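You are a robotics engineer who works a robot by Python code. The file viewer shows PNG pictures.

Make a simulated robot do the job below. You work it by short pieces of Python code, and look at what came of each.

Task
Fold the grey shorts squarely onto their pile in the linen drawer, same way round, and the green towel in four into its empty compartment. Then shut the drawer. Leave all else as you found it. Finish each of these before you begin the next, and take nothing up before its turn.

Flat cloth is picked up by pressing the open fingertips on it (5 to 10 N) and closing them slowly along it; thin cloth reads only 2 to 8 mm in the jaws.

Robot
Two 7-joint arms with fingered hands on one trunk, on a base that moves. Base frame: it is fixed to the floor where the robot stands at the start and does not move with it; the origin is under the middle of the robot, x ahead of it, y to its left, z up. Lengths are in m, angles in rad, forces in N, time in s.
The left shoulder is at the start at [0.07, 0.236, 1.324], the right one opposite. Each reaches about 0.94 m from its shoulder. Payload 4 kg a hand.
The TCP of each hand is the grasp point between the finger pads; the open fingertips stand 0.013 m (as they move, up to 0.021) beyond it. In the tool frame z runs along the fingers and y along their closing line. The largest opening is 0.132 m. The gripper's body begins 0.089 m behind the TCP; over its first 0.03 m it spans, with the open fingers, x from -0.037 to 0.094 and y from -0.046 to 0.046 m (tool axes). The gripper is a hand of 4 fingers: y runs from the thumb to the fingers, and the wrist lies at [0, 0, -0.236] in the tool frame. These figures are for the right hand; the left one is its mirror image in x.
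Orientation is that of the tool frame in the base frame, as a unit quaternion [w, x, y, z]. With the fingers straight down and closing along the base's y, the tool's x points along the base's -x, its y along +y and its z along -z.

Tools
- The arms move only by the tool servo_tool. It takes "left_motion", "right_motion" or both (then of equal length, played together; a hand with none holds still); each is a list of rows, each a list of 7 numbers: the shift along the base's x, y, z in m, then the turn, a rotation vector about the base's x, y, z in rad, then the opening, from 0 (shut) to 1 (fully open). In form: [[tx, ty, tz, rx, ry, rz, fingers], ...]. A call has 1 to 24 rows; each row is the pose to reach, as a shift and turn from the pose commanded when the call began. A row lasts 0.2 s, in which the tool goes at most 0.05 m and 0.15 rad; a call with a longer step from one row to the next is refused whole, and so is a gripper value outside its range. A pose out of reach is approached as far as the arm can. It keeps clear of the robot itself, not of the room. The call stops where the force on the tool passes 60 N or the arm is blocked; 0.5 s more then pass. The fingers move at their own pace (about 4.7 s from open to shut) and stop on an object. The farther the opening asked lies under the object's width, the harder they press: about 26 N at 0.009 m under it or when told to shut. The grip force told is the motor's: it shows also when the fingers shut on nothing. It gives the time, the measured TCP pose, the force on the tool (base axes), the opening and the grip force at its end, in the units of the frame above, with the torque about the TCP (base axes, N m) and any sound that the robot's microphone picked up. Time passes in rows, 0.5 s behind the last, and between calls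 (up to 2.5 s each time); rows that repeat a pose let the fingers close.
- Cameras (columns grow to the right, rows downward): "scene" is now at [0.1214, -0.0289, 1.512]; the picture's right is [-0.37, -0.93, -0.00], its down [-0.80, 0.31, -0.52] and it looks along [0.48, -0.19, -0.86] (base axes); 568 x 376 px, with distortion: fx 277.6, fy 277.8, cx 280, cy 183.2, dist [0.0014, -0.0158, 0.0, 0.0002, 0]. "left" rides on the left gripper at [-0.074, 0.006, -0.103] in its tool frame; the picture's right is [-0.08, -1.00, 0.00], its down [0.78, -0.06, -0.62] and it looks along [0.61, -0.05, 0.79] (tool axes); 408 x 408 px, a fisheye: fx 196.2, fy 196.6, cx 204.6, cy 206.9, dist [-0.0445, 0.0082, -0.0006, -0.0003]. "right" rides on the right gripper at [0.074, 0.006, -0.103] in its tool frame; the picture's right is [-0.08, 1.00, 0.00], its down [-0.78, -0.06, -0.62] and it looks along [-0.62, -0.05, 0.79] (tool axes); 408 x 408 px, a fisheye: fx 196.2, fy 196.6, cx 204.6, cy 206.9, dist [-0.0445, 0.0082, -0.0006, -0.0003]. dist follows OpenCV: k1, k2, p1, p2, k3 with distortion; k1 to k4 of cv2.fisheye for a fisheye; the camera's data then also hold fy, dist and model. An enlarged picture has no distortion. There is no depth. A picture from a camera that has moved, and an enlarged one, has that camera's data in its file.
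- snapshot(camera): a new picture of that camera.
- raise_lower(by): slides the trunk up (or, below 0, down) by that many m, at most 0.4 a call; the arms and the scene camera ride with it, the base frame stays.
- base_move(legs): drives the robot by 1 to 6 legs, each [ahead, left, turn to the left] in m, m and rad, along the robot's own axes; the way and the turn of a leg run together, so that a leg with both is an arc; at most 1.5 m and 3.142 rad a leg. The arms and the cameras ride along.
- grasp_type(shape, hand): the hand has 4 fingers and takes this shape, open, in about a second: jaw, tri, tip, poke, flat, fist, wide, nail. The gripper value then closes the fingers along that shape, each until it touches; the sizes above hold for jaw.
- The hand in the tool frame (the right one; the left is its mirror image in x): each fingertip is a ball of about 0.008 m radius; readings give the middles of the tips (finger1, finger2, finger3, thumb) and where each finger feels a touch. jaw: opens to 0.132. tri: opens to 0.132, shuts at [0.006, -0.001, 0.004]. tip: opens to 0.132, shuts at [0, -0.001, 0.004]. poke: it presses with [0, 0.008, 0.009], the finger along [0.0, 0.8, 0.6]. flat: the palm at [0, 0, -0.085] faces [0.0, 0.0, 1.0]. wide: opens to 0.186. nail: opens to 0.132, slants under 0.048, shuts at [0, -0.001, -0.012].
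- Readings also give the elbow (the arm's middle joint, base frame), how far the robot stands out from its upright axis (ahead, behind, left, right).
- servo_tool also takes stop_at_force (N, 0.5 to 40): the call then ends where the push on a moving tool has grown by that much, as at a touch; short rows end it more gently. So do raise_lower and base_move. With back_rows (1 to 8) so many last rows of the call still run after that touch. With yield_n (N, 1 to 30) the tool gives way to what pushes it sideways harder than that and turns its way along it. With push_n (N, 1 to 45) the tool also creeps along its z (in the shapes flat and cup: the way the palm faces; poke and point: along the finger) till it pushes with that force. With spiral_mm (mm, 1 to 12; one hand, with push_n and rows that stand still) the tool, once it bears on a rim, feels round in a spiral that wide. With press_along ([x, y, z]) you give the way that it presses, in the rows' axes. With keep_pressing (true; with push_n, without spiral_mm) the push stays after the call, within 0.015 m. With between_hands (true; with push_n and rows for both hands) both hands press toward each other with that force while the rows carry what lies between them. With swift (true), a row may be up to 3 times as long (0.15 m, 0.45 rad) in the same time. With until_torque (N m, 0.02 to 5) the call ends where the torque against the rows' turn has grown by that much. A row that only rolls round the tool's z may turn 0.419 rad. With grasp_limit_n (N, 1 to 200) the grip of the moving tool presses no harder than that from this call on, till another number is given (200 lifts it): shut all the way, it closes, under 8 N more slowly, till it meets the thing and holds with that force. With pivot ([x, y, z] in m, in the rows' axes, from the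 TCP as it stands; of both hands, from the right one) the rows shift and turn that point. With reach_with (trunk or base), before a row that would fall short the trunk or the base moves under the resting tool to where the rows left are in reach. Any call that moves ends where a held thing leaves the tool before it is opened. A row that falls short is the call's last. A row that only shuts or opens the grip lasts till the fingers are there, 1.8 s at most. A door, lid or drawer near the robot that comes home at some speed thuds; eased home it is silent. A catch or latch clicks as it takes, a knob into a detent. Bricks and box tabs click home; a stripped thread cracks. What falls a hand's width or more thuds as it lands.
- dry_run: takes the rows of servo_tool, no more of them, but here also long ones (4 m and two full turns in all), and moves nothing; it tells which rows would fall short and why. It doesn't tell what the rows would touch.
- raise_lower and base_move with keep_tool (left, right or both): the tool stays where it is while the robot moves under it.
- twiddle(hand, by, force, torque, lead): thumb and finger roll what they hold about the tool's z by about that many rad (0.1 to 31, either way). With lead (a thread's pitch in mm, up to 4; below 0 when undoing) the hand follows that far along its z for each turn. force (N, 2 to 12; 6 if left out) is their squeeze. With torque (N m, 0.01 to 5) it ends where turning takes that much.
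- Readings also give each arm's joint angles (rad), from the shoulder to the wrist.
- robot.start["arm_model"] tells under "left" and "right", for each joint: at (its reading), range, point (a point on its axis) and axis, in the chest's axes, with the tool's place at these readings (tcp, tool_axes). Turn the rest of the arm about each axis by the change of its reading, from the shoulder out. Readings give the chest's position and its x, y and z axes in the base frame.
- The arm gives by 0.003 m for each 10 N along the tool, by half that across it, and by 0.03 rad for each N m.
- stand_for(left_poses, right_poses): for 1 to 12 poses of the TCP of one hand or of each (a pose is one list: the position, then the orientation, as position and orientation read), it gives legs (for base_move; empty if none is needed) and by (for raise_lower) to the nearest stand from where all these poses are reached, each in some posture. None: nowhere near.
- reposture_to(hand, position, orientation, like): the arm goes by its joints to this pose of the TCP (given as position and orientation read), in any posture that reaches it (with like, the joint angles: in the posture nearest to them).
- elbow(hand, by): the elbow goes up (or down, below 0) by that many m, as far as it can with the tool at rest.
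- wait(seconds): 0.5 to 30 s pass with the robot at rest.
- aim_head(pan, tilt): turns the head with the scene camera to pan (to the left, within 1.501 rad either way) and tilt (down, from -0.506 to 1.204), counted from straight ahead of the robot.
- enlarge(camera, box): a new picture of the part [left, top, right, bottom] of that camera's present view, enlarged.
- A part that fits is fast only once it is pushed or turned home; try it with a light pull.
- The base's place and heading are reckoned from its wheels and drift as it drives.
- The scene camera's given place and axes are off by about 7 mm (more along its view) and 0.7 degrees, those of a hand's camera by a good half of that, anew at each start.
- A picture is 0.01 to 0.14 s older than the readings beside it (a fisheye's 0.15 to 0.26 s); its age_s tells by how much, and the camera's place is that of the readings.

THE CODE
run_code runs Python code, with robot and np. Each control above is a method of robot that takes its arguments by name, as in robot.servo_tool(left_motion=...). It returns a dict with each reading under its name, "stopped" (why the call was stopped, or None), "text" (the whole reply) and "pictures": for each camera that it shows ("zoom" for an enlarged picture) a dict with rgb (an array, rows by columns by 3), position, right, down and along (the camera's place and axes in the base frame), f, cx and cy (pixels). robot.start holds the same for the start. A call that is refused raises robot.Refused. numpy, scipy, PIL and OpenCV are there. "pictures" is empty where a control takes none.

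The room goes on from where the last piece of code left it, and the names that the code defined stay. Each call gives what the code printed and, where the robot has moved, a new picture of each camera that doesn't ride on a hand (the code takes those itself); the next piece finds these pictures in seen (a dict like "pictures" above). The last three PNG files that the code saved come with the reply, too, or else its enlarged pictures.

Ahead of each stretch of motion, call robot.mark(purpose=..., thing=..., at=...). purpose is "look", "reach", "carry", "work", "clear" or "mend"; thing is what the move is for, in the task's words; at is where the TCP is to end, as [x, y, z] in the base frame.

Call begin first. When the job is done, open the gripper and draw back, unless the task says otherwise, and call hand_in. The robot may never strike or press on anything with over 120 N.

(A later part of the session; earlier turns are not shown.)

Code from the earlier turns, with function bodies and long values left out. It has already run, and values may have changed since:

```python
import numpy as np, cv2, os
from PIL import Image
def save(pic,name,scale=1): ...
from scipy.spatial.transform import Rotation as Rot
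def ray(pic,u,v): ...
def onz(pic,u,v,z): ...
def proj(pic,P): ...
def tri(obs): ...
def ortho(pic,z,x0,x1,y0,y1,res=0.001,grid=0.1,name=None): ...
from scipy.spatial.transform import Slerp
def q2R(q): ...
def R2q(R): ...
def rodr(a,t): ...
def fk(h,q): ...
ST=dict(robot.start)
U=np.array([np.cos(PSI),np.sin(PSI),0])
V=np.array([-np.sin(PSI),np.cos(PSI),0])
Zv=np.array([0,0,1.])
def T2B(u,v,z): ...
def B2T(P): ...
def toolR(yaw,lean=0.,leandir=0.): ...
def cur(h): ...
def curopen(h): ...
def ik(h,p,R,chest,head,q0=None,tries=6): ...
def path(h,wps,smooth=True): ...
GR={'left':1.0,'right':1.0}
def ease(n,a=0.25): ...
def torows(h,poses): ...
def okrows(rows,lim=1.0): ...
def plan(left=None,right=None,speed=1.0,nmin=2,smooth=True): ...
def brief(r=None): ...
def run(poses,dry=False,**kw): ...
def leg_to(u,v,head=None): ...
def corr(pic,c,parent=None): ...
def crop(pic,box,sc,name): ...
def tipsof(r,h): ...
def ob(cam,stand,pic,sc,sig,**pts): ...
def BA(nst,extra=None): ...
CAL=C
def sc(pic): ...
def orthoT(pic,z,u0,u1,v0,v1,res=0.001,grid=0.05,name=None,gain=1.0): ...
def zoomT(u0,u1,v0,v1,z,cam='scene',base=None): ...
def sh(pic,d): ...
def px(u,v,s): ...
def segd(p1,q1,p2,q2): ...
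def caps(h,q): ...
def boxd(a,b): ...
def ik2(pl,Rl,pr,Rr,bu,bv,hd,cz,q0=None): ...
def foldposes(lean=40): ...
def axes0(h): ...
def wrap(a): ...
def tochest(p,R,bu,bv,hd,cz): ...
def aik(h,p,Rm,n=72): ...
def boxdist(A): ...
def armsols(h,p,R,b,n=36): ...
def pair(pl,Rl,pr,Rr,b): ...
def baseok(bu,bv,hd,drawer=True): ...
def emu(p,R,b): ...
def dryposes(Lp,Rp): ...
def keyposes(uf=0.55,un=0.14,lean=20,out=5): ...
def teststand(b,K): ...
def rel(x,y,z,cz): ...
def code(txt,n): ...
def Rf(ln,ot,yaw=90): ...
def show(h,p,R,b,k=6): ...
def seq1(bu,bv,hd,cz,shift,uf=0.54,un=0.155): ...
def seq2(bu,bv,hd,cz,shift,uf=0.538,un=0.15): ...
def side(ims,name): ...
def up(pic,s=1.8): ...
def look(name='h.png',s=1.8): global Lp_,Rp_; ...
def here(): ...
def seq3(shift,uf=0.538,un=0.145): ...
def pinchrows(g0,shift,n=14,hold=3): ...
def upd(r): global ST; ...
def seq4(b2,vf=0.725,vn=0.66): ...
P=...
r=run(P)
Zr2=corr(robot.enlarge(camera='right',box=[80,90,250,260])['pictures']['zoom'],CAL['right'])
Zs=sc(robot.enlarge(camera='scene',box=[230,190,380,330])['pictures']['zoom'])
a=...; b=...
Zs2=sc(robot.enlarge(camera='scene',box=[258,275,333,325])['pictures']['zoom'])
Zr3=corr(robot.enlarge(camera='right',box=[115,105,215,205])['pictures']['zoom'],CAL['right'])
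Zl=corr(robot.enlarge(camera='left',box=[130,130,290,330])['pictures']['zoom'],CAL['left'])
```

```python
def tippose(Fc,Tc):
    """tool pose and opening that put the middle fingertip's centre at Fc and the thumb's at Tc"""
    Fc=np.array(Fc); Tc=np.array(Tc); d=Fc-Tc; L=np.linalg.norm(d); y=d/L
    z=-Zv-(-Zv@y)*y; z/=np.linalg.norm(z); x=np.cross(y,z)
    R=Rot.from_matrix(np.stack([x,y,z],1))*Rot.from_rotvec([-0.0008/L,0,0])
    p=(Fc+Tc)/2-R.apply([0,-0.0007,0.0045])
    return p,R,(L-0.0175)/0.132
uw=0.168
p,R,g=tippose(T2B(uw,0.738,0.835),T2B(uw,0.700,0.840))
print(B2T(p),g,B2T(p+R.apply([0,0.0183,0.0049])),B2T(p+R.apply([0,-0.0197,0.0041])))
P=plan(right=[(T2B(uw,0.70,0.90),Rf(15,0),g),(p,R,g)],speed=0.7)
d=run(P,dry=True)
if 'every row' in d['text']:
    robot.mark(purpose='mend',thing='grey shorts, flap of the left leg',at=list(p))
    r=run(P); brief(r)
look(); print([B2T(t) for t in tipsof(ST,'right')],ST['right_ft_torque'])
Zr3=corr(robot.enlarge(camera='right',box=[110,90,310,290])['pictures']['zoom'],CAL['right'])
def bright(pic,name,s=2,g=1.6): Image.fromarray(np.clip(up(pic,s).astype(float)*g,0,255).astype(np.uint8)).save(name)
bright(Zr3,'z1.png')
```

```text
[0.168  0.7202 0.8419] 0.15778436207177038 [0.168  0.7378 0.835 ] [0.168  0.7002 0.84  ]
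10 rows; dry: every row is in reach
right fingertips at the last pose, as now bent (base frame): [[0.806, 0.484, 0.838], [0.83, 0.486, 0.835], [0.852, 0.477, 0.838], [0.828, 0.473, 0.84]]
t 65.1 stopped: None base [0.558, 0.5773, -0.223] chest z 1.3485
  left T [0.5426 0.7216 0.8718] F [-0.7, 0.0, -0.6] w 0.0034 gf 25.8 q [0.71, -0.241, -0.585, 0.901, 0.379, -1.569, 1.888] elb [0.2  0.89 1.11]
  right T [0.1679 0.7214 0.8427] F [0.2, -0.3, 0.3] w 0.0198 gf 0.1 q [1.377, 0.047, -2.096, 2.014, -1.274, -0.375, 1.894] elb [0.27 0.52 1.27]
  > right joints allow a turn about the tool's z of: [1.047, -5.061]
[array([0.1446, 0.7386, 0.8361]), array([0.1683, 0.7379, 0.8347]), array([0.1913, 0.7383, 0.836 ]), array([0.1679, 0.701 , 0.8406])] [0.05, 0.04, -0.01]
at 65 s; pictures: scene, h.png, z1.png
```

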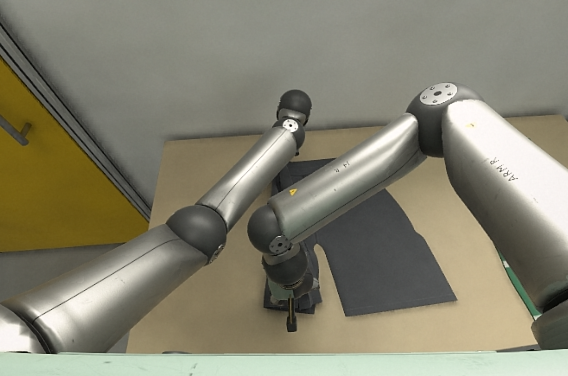

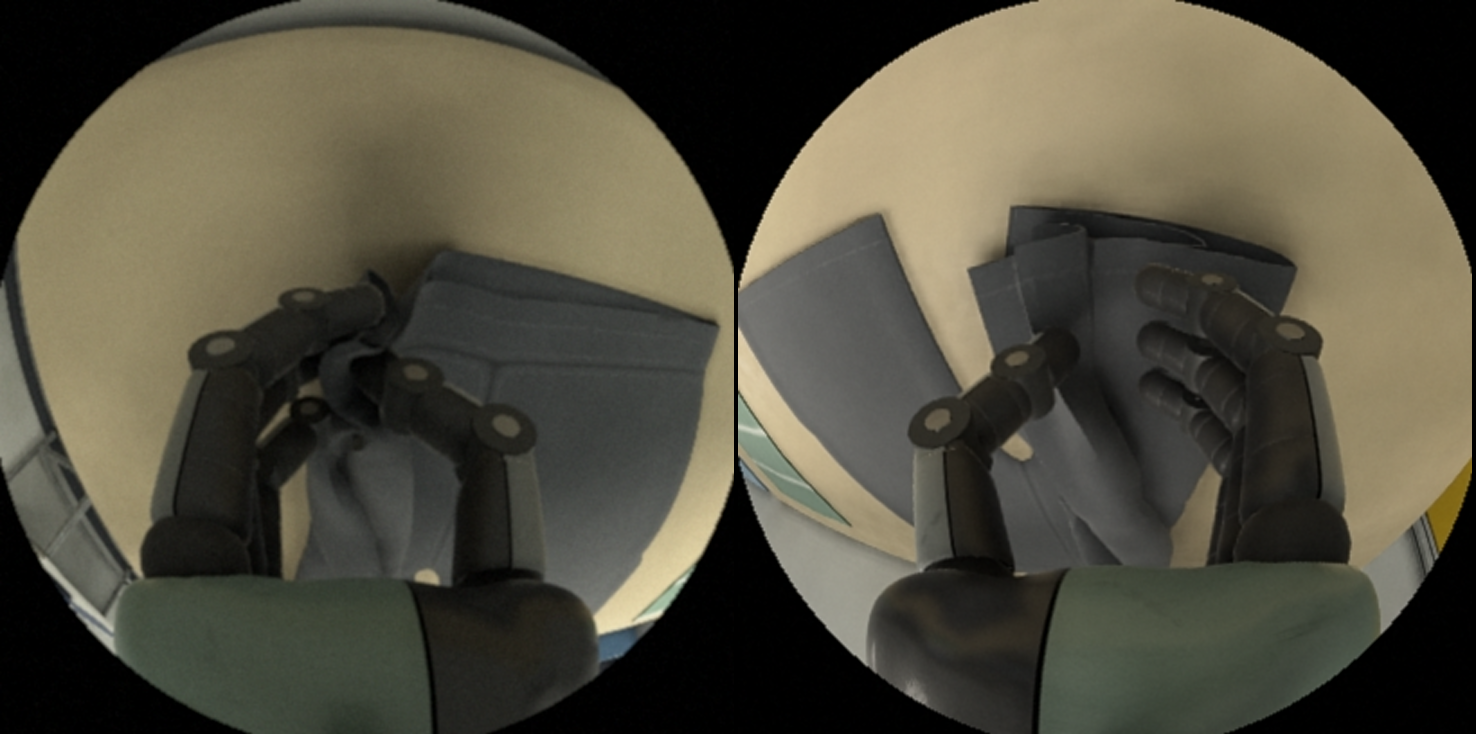

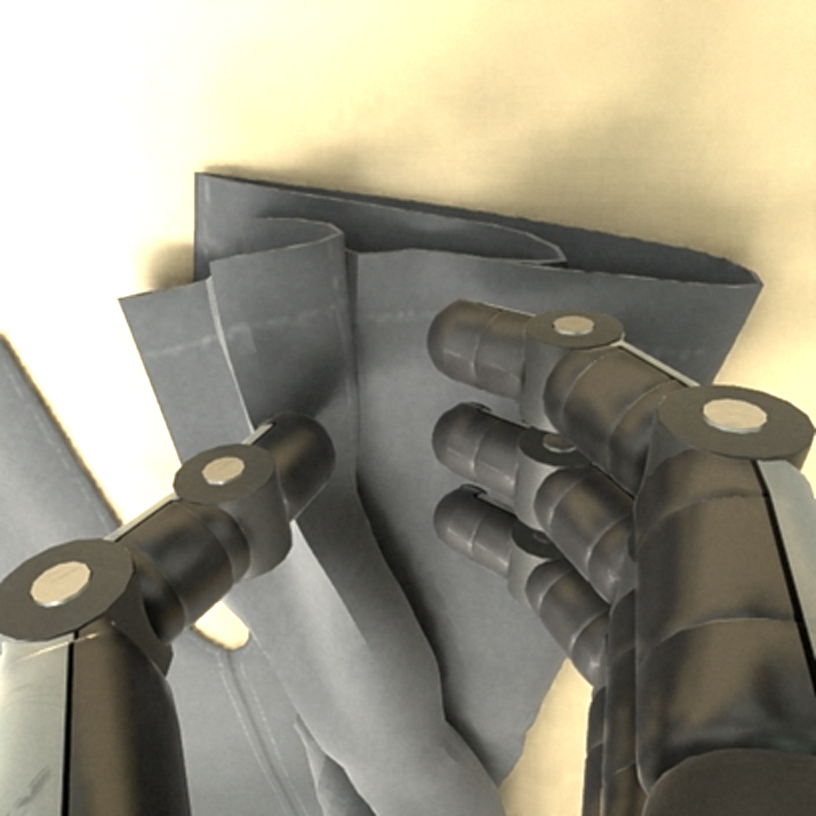

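```python
p,R,g=tippose(T2B(uw,0.738,0.835),T2B(uw,0.702,0.8395))
robot.mark(purpose='mend',thing='grey shorts, flap of the left leg',at=list(p-0.022*Zv))
r=run({'right':[(p-0.008*Zv,R,GR['right']),(p-0.014*Zv,R,GR['right'])]+[(p-0.016*Zv,R,GR['right'])]*4},push_n=4,press_along=[0,0,-1]); brief(r)
print([B2T(t) for t in tipsof(ST,'right')],'torque u',np.array(ST['right_ft_torque'])@U)
Zr3=corr(robot.enlarge(camera='right',box=[110,90,310,290])['pictures']['zoom'],CAL['right']); bright(Zr3,'z1.png')
```

```text
t 66.5 stopped: None base [0.558, 0.5773, -0.223] chest z 1.3485
  left T [0.5427 0.7217 0.8717] F [-0.5, -0.1, -0.7] w 0.0034 gf 25.9 q [0.71, -0.239, -0.585, 0.901, 0.379, -1.569, 1.888] elb [0.2  0.89 1.11]
  right T [0.1677 0.7204 0.8221] F [0.3, -0.4, 1.6] w 0.0201 gf 0.1 q [1.337, 0.052, -2.122, 1.962, -1.237, -0.398, 1.836] elb [0.27 0.52 1.25]
  > right joints allow a turn about the tool's z of: [1.222, -5.061]
[array([0.1442, 0.7376, 0.8157]), array([0.1678, 0.737 , 0.8144]), array([0.1909, 0.7375, 0.8152]), array([0.1677, 0.7001, 0.8199])] torque u 0.06931876481190993
at 67 s; pictures: scene, z1.png
```

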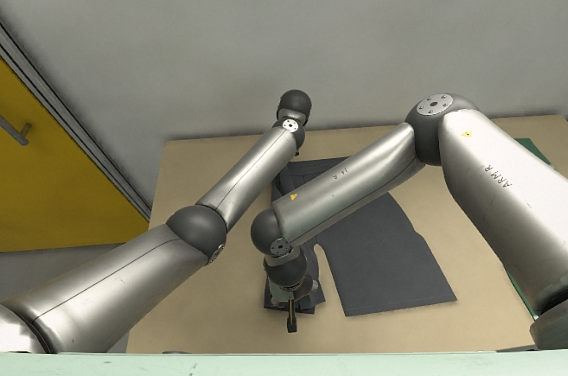

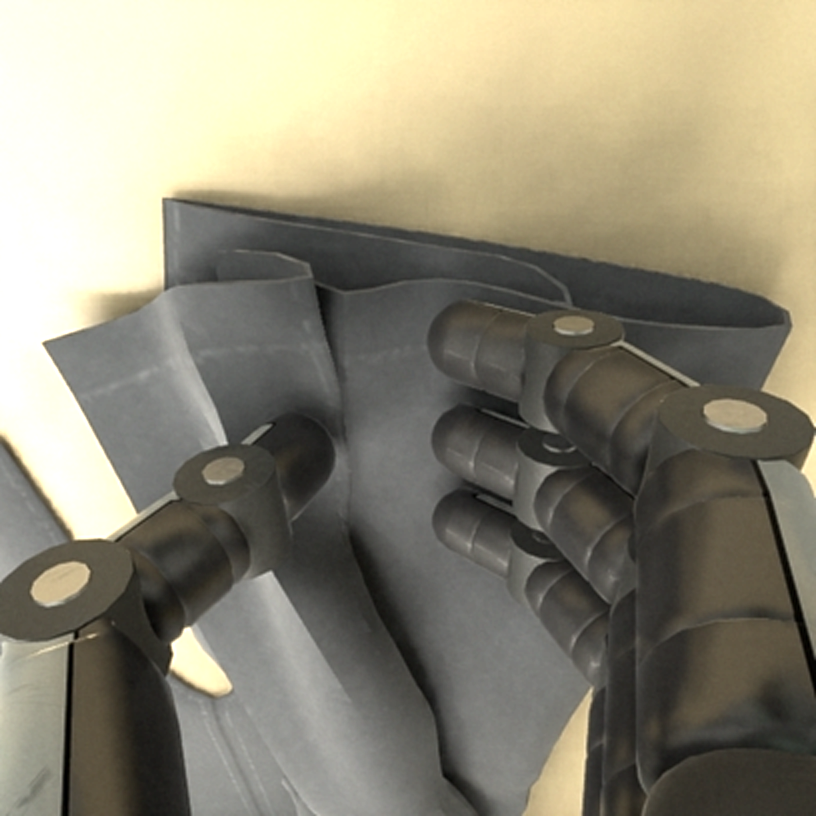

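```python
tp=tipsof(ST,'right'); Fc=tp[1]; T0=B2T(tp[3]); zf=Fc[2]
poses=[]
for i in range(1,21):
    vt=T0[1]-0.005*i; dz=np.interp(vt,[0.60,0.63,0.66,0.70],[-0.001,0.0,0.002,0.005])
    poses.append(tippose(Fc,T2B(uw,vt,zf+dz)))
poses+= [poses[-1]]*2
robot.mark(purpose='mend',thing='grey shorts, flap of the left leg',at=list(poses[-1][0]))
r=run({'right':poses},push_n=3.5,press_along=[0,0,-1]); brief(r)
print([B2T(t) for t in tipsof(ST,'right')],'torque u',np.array(ST['right_ft_torque'])@U)
Zr3=corr(robot.enlarge(camera='right',box=[50,70,330,350])['pictures']['zoom'],CAL['right']); bright(Zr3,'z1.png')
Zs=sc(robot.enlarge(camera='scene',box=[230,190,380,330])['pictures']['zoom']); bright(Zs,'z2.png')
```

```text
t 71.5 stopped: None base [0.558, 0.5773, -0.223] chest z 1.3486
  left T [0.5427 0.7213 0.8717] F [-0.5, 0.0, -0.7] w 0.0034 gf 25.7 q [0.71, -0.241, -0.583, 0.901, 0.377, -1.569, 1.888] elb [0.2  0.89 1.11]
  right T [0.1679 0.6699 0.8157] F [0.6, -0.1, 4.0] w 0.122 gf 6.9 q [1.344, 0.332, -2.173, 2.094, -1.044, -0.515, 1.595] elb [0.25 0.42 1.26]
  > right joints allow a turn about the tool's z of: [1.571, -4.712]
[array([0.1453, 0.7397, 0.8122]), array([0.1679, 0.7391, 0.8126]), array([0.1915, 0.7399, 0.8114]), array([0.1684, 0.6002, 0.8101])] torque u 0.1542676979698493
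at 72 s; pictures: scene, z1.png, z2.png
```

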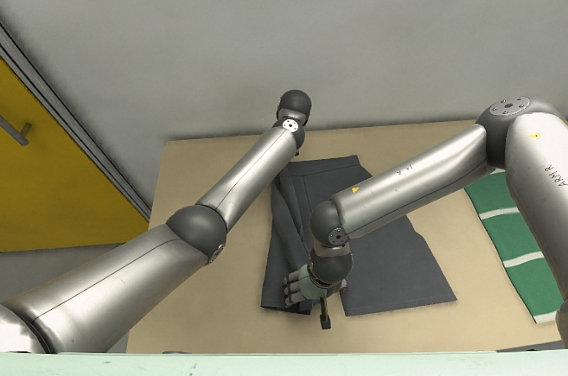

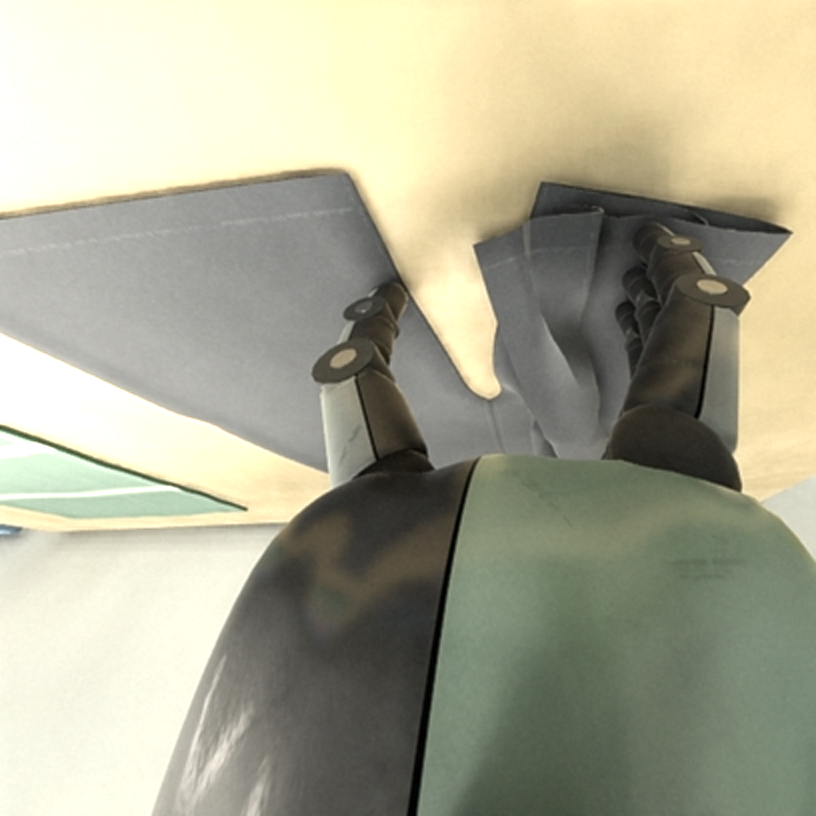

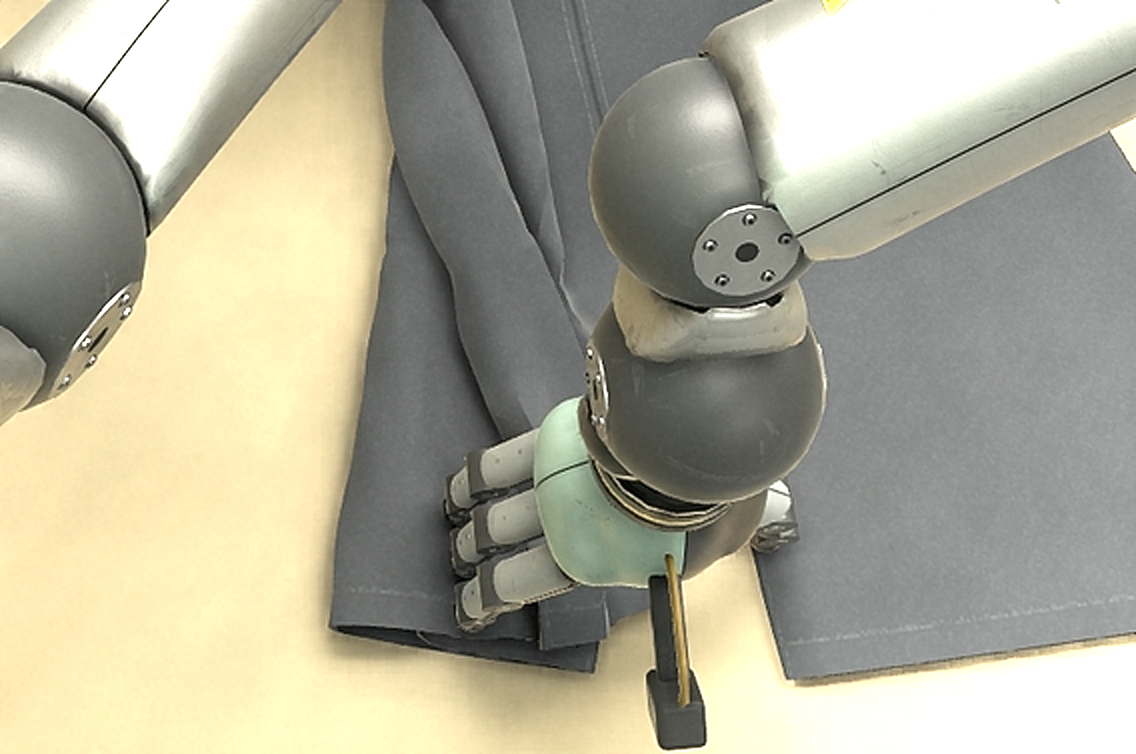

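```python
Zr4=corr(robot.enlarge(camera='right',box=[190,110,310,230])['pictures']['zoom'],CAL['right']); bright(Zr4,'z1.png',2.4)
Zs4=sc(robot.enlarge(camera='scene',box=[265,280,335,325])['pictures']['zoom']); bright(Zs4,'z2.png',2.2,1.7)
orthoT(Zr4,0.81,0.1,0.28,0.58,0.82,res=0.0003,grid=0.02,name='o.png',gain=1.6);
```

```text
at 72 s; pictures: z1.png, z2.png, o.png
```

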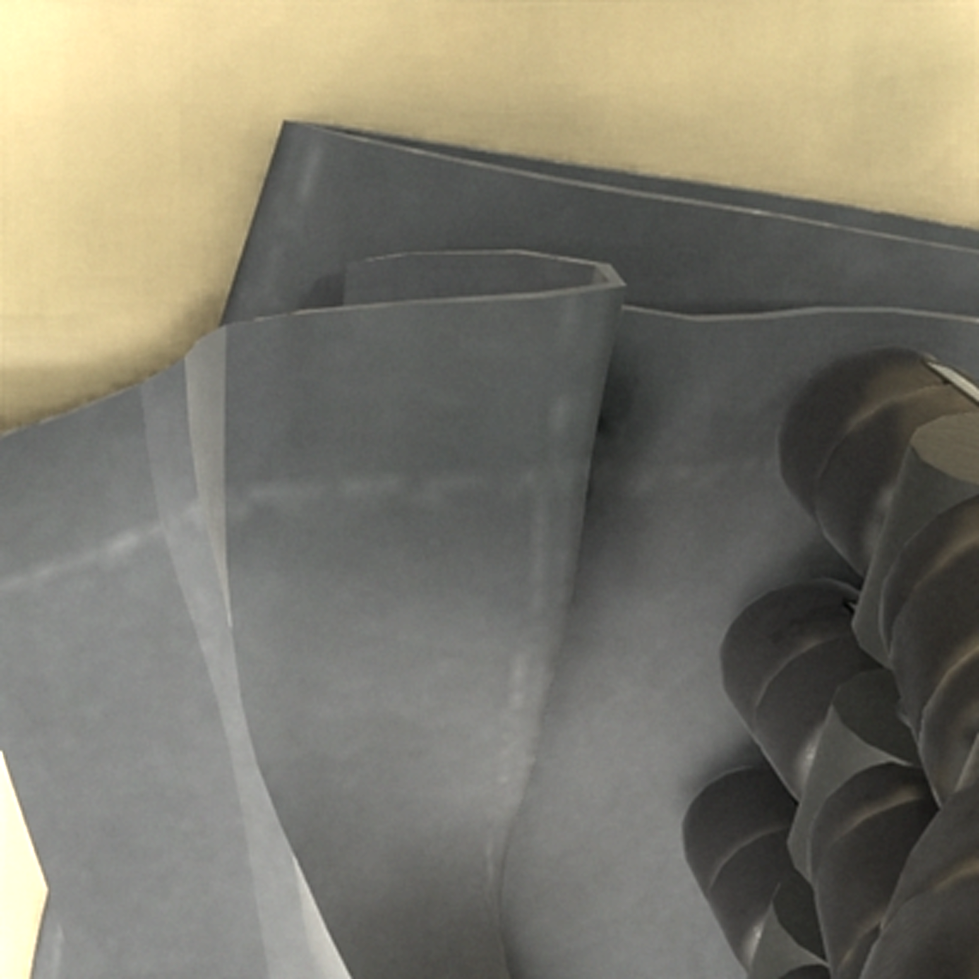

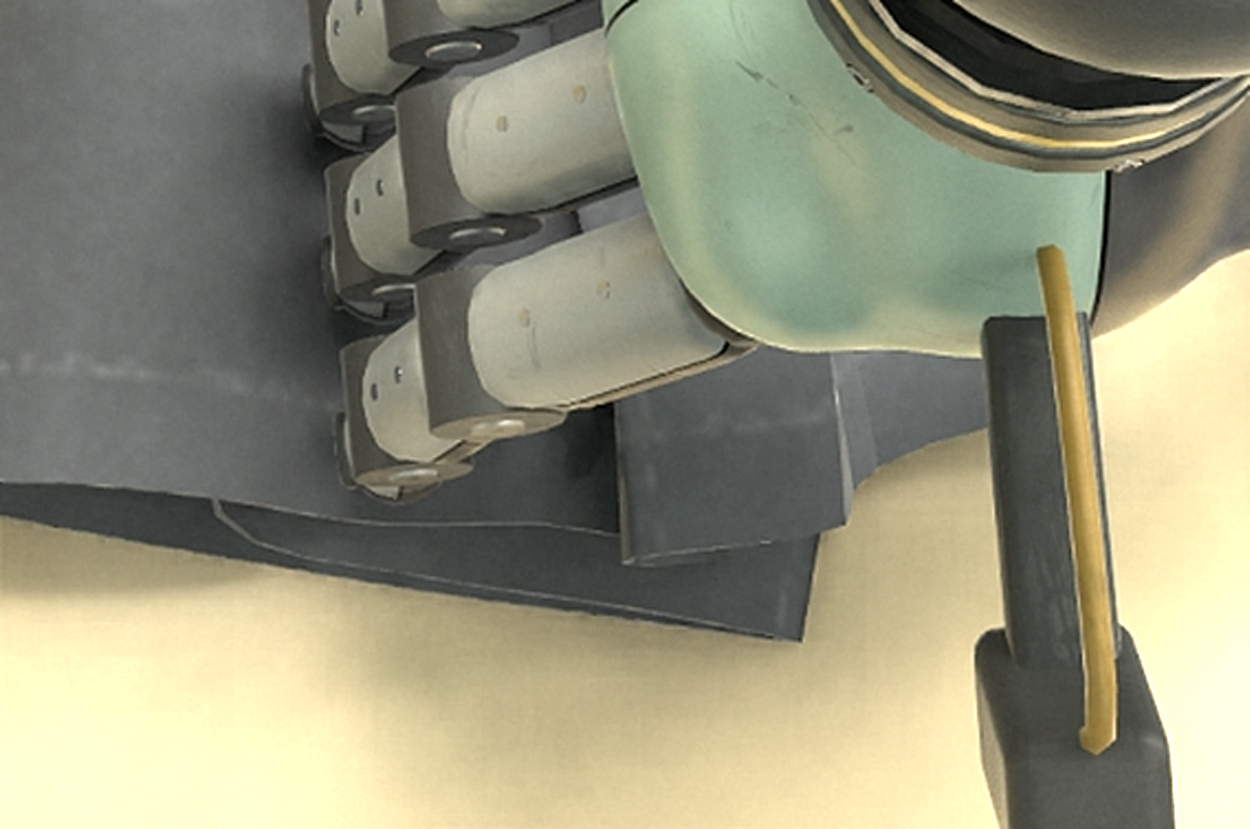

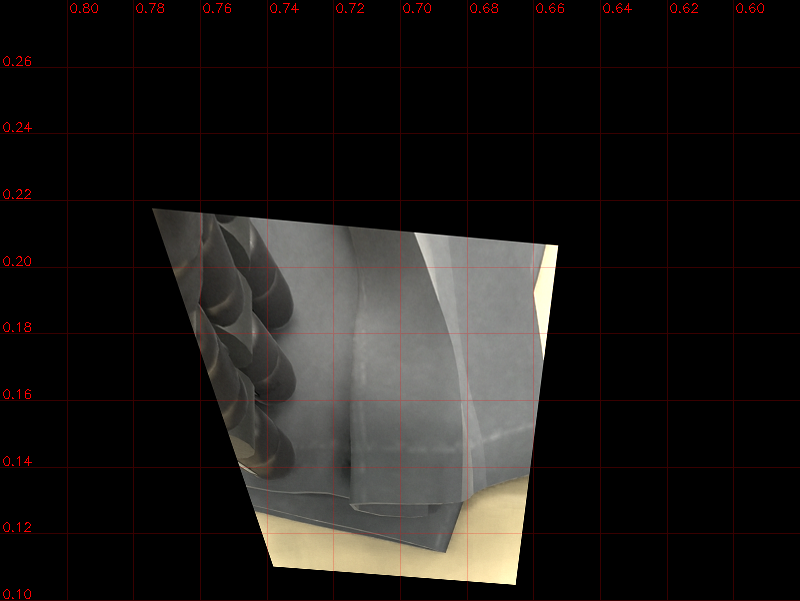

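```python
uw=0.152
pa=tippose(T2B(0.164,0.740,0.836),T2B(0.164,0.62,0.837))
pb=tippose(T2B(uw,0.734,0.838),T2B(uw,0.667,0.832))
pc_=tippose(T2B(uw,0.734,0.8195),T2B(uw,0.667,0.813))
def interp(a,b,n): 
    sl=Slerp([0,1],Rot.concatenate([a[1],b[1]])); return [(a[0]+(b[0]-a[0])*t,sl(t),a[2]+(b[2]-a[2])*t) for t in np.arange(1,n+1)/n]
p0,R0_=cur('right')
robot.mark(purpose='mend',thing='grey shorts, hem corner of the left leg',at=list(pc_[0]))
r=run({'right':interp((p0,R0_,GR['right']),pa,3)+interp(pa,pb,9)+[pb]+interp(pb,pc_,4)}); 
r=run({'right':[pc_]*4},push_n=3,press_along=[0,0,-1]); brief(r)
print([B2T(t) for t in tipsof(ST,'right')],'torque u',np.array(ST['right_ft_torque'])@U)
Zr4=corr(robot.enlarge(camera='right',box=[120,100,300,280])['pictures']['zoom'],CAL['right']); bright(Zr4,'z1.png',2.4)
```

```text
t 73.8 stopped: None base [0.558, 0.5772, -0.223] chest z 1.3486
  left T [0.5429 0.7212 0.8718] F [-0.4, -0.1, -0.5] w 0.0034 gf 26.1 q [0.71, -0.241, -0.585, 0.901, 0.379, -1.569, 1.888] elb [0.2  0.89 1.11]
  right T [0.1516 0.7002 0.8198] F [0.1, -0.5, 0.2] w 0.0574 gf 13.0 q [1.304, 0.339, -2.145, 2.129, -0.99, -0.565, 1.581] elb [0.25 0.42 1.24]
  > right joints allow a turn about the tool's z of: [1.571, -4.712]
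[array([0.1284, 0.7361, 0.8187]), array([0.1516, 0.7346, 0.8188]), array([0.1744, 0.7362, 0.8185]), array([0.1511, 0.6606, 0.8114])] torque u 0.04533821040827656
at 75 s; pictures: scene, z1.png
```

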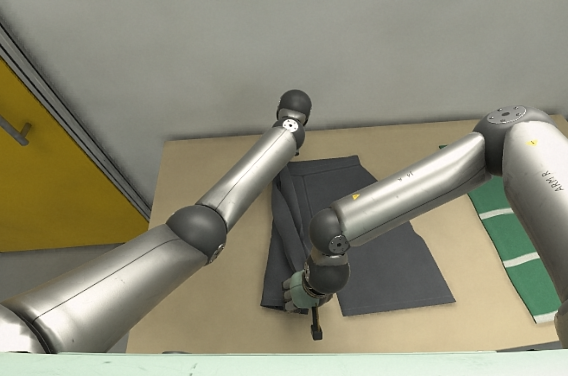

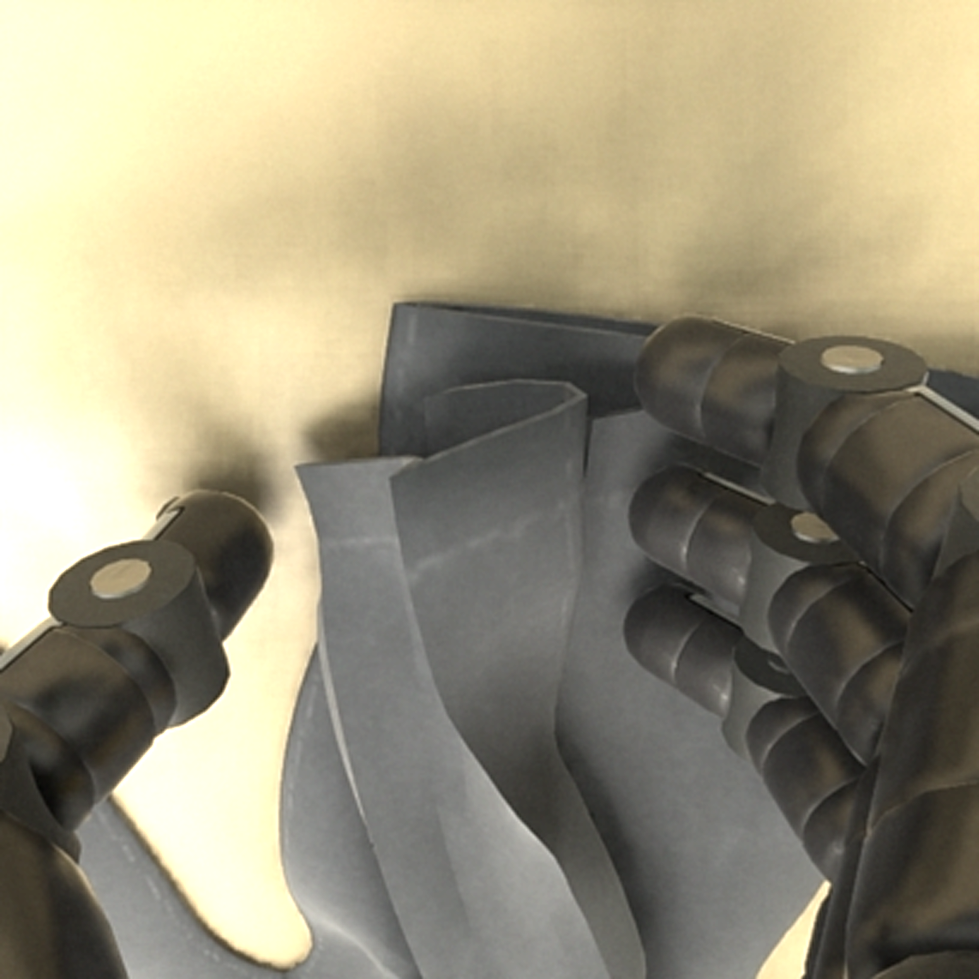

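```python
r=upd(robot.wait(seconds=0.5)); brief(r)
print([B2T(t) for t in tipsof(ST,'right')],'torque u',np.array(ST['right_ft_torque'])@U)
Zr5=corr(robot.enlarge(camera='right',box=[120,100,300,280])['pictures']['zoom'],CAL['right']); bright(Zr5,'z1.png',2.4)
Zs4=sc(robot.enlarge(camera='scene',box=[250,240,370,325])['pictures']['zoom']); bright(Zs4,'z2.png',2.2,1.7)
look()
```

```text
t 75.3 stopped: None base [0.558, 0.5773, -0.223] chest z 1.3486
  left T [0.5429 0.7214 0.8717] F [-0.4, 0.0, -0.7] w 0.0034 gf 26.3 q [0.71, -0.241, -0.583, 0.901, 0.379, -1.569, 1.888] elb [0.2  0.89 1.11]
  right T [0.1517 0.7004 0.8198] F [0.1, -0.2, 0.5] w 0.0243 gf 0.5 q [1.304, 0.339, -2.145, 2.129, -0.99, -0.565, 1.581] elb [0.25 0.42 1.24]
[array([0.1287, 0.7164, 0.8167]), array([0.1511, 0.7181, 0.8166]), array([0.1745, 0.7184, 0.8166]), array([0.1514, 0.6778, 0.8137])] torque u 0.03543552972086085
at 75 s; pictures: scene, z1.png, z2.png, h.png
```

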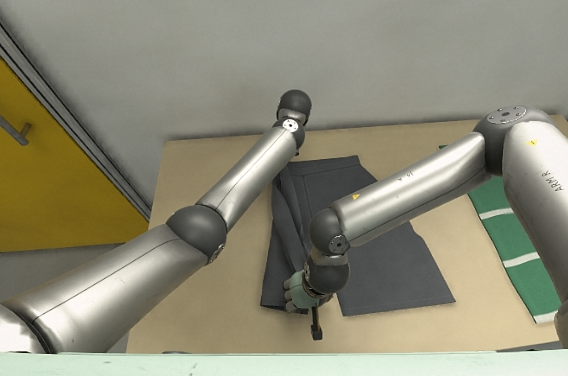

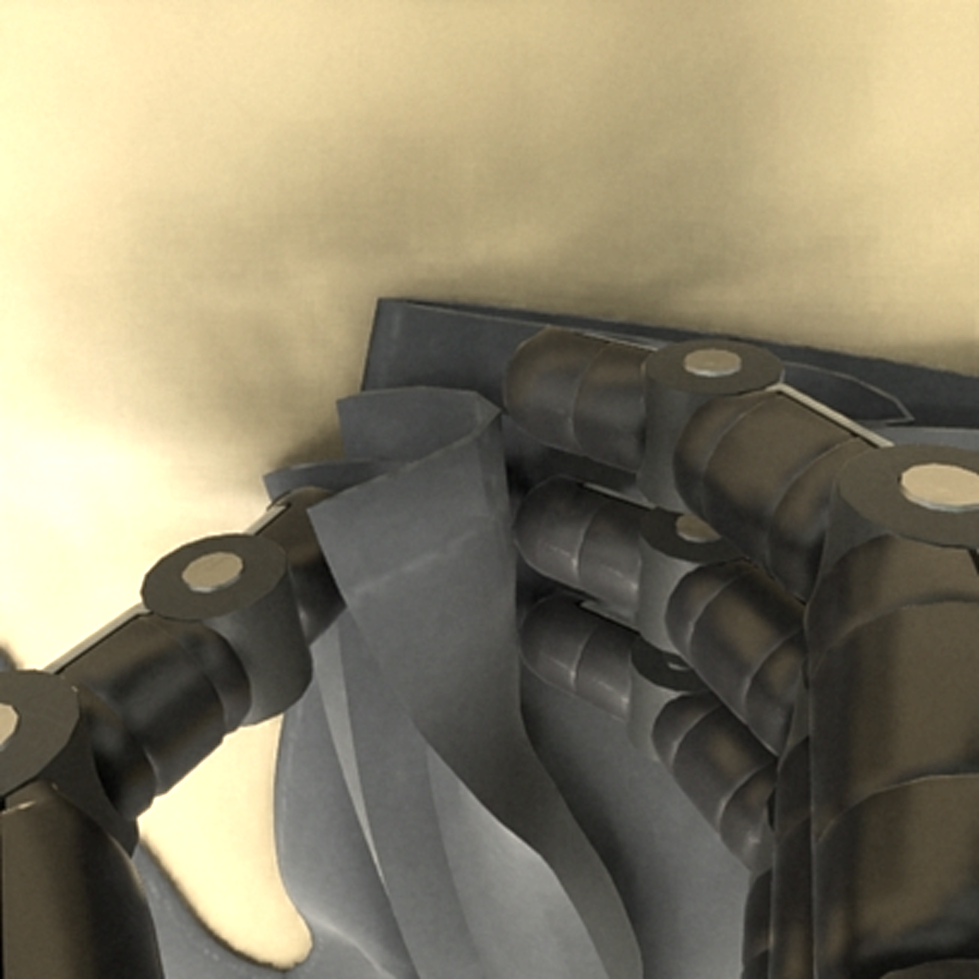

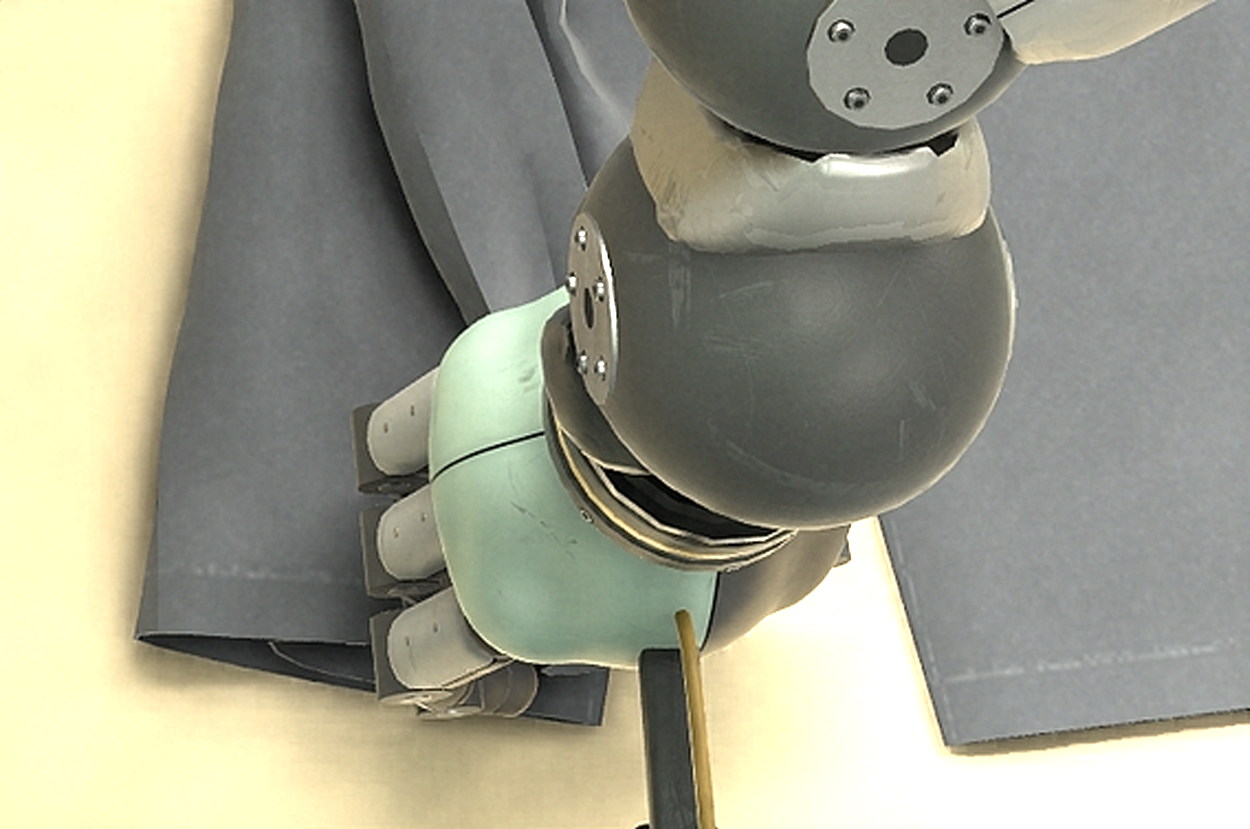

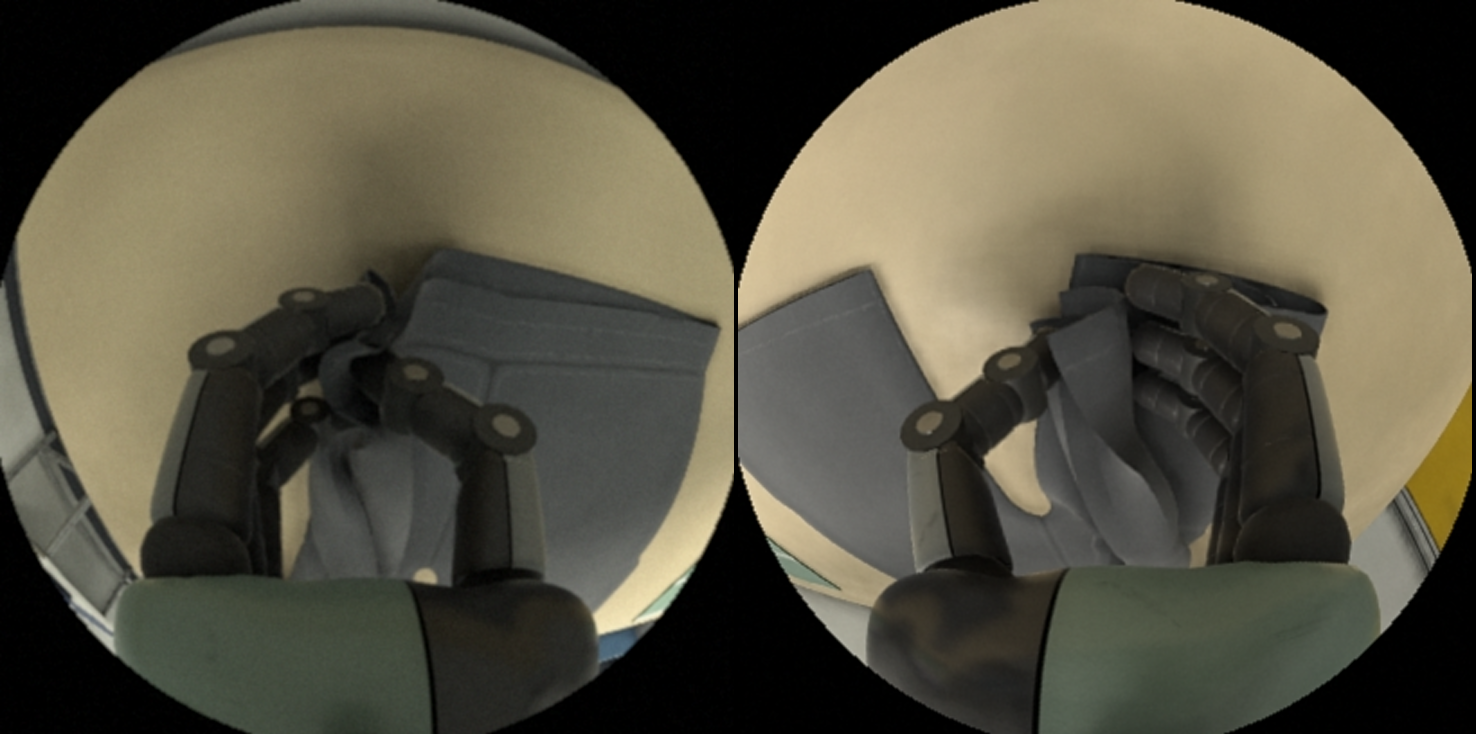

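```python
p0,R0_=cur('right'); poses=[]
for i in range(1,7):
    f=i/6; poses.append((p0-0.010*f*V-0.0008*f*Zv,R0_,0.184*(1-f)))
poses+=[poses[-1]]*4
robot.mark(purpose='mend',thing='grey shorts, hem corner of the left leg',at=list(poses[-1][0]))
r=run({'right':poses},grasp_limit_n=12); brief(r); print(ST['right_fingertips'])
Zr5=corr(robot.enlarge(camera='right',box=[120,100,300,280])['pictures']['zoom'],CAL['right']); bright(Zr5,'z1.png',2.4)
```

```text
t 77.8 stopped: None base [0.558, 0.5773, -0.223] chest z 1.3486
  left T [0.5429 0.7214 0.8717] F [-0.5, -0.2, -0.7] w 0.0034 gf 26.3 q [0.71, -0.241, -0.583, 0.901, 0.379, -1.569, 1.888] elb [0.2  0.89 1.11]
  right T [0.1518 0.6905 0.8187] F [0.5, 0.3, 1.6] w 0.0042 gf 11.5 q [1.306, 0.372, -2.154, 2.138, -0.974, -0.571, 1.55] elb [0.24 0.41 1.25]
  > right joints allow a turn about the tool's z of: [1.571, -4.712]
[[0.0233, 0.0005, 0.0028], [-0.0006, 0.0087, 0.0058], [-0.0236, 0.0027, 0.0027], [-0.0003, -0.0106, 0.0019]]
at 78 s; pictures: scene, z1.png
```

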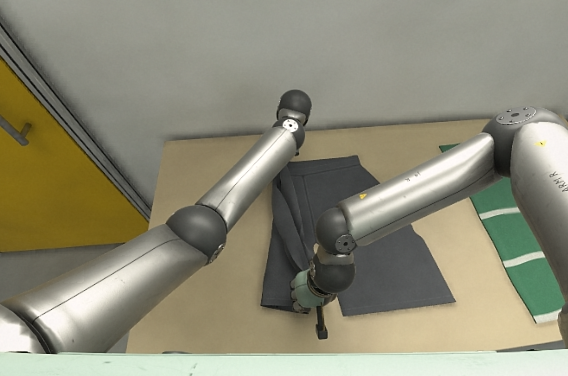

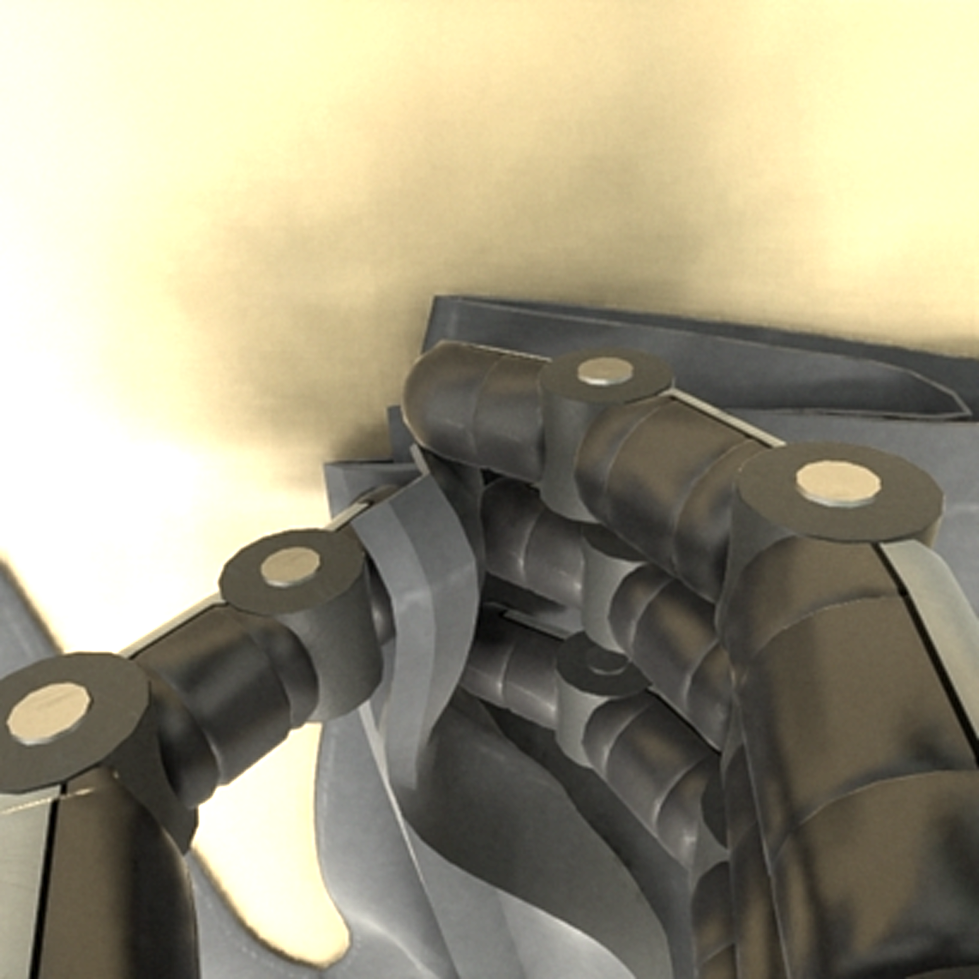

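```python
robot.mark(purpose='work',thing='grey shorts, left half onto the right',at=list(T2B(0.148,0.66,0.93)))
P=plan(right=[(T2B(0.151,0.685,0.86),Rf(12,0),0),(T2B(0.148,0.66,0.93),Rf(30,0),0)],speed=0.35)
r=run(P); brief(r); print(ST['right_fingertips']); look()
Zs4=sc(robot.enlarge(camera='scene',box=[200,140,440,335])['pictures']['zoom']); bright(Zs4,'z2.png',2.2,1.5)
Zr5=corr(robot.enlarge(camera='right',box=[100,80,320,300])['pictures']['zoom'],CAL['right']); bright(Zr5,'z1.png',2.4)
```

```text
t 80.8 stopped: None base [0.558, 0.5773, -0.223] chest z 1.349
  left T [0.5428 0.721  0.8717] F [-0.5, 0.1, -0.4] w 0.0034 gf 25.5 q [0.71, -0.241, -0.581, 0.899, 0.377, -1.566, 1.887] elb [0.2  0.89 1.11]
  right T [0.148  0.6601 0.9296] F [0.6, -0.1, -0.3] w 0.0 gf 12.1 q [1.422, 1.023, -2.103, 2.443, -0.648, -0.316, 1.018] elb [0.11 0.24 1.3 ]
  > right joints allow a turn about the tool's z of: [1.92, -4.014]
[[0.0233, -0.0022, 0.0019], [-0.0004, 0.0084, 0.0059], [-0.0231, -0.0004, 0.0031], [-0.0004, -0.0069, 0.0027]]
at 81 s; pictures: scene, h.png, z2.png, z1.png
```

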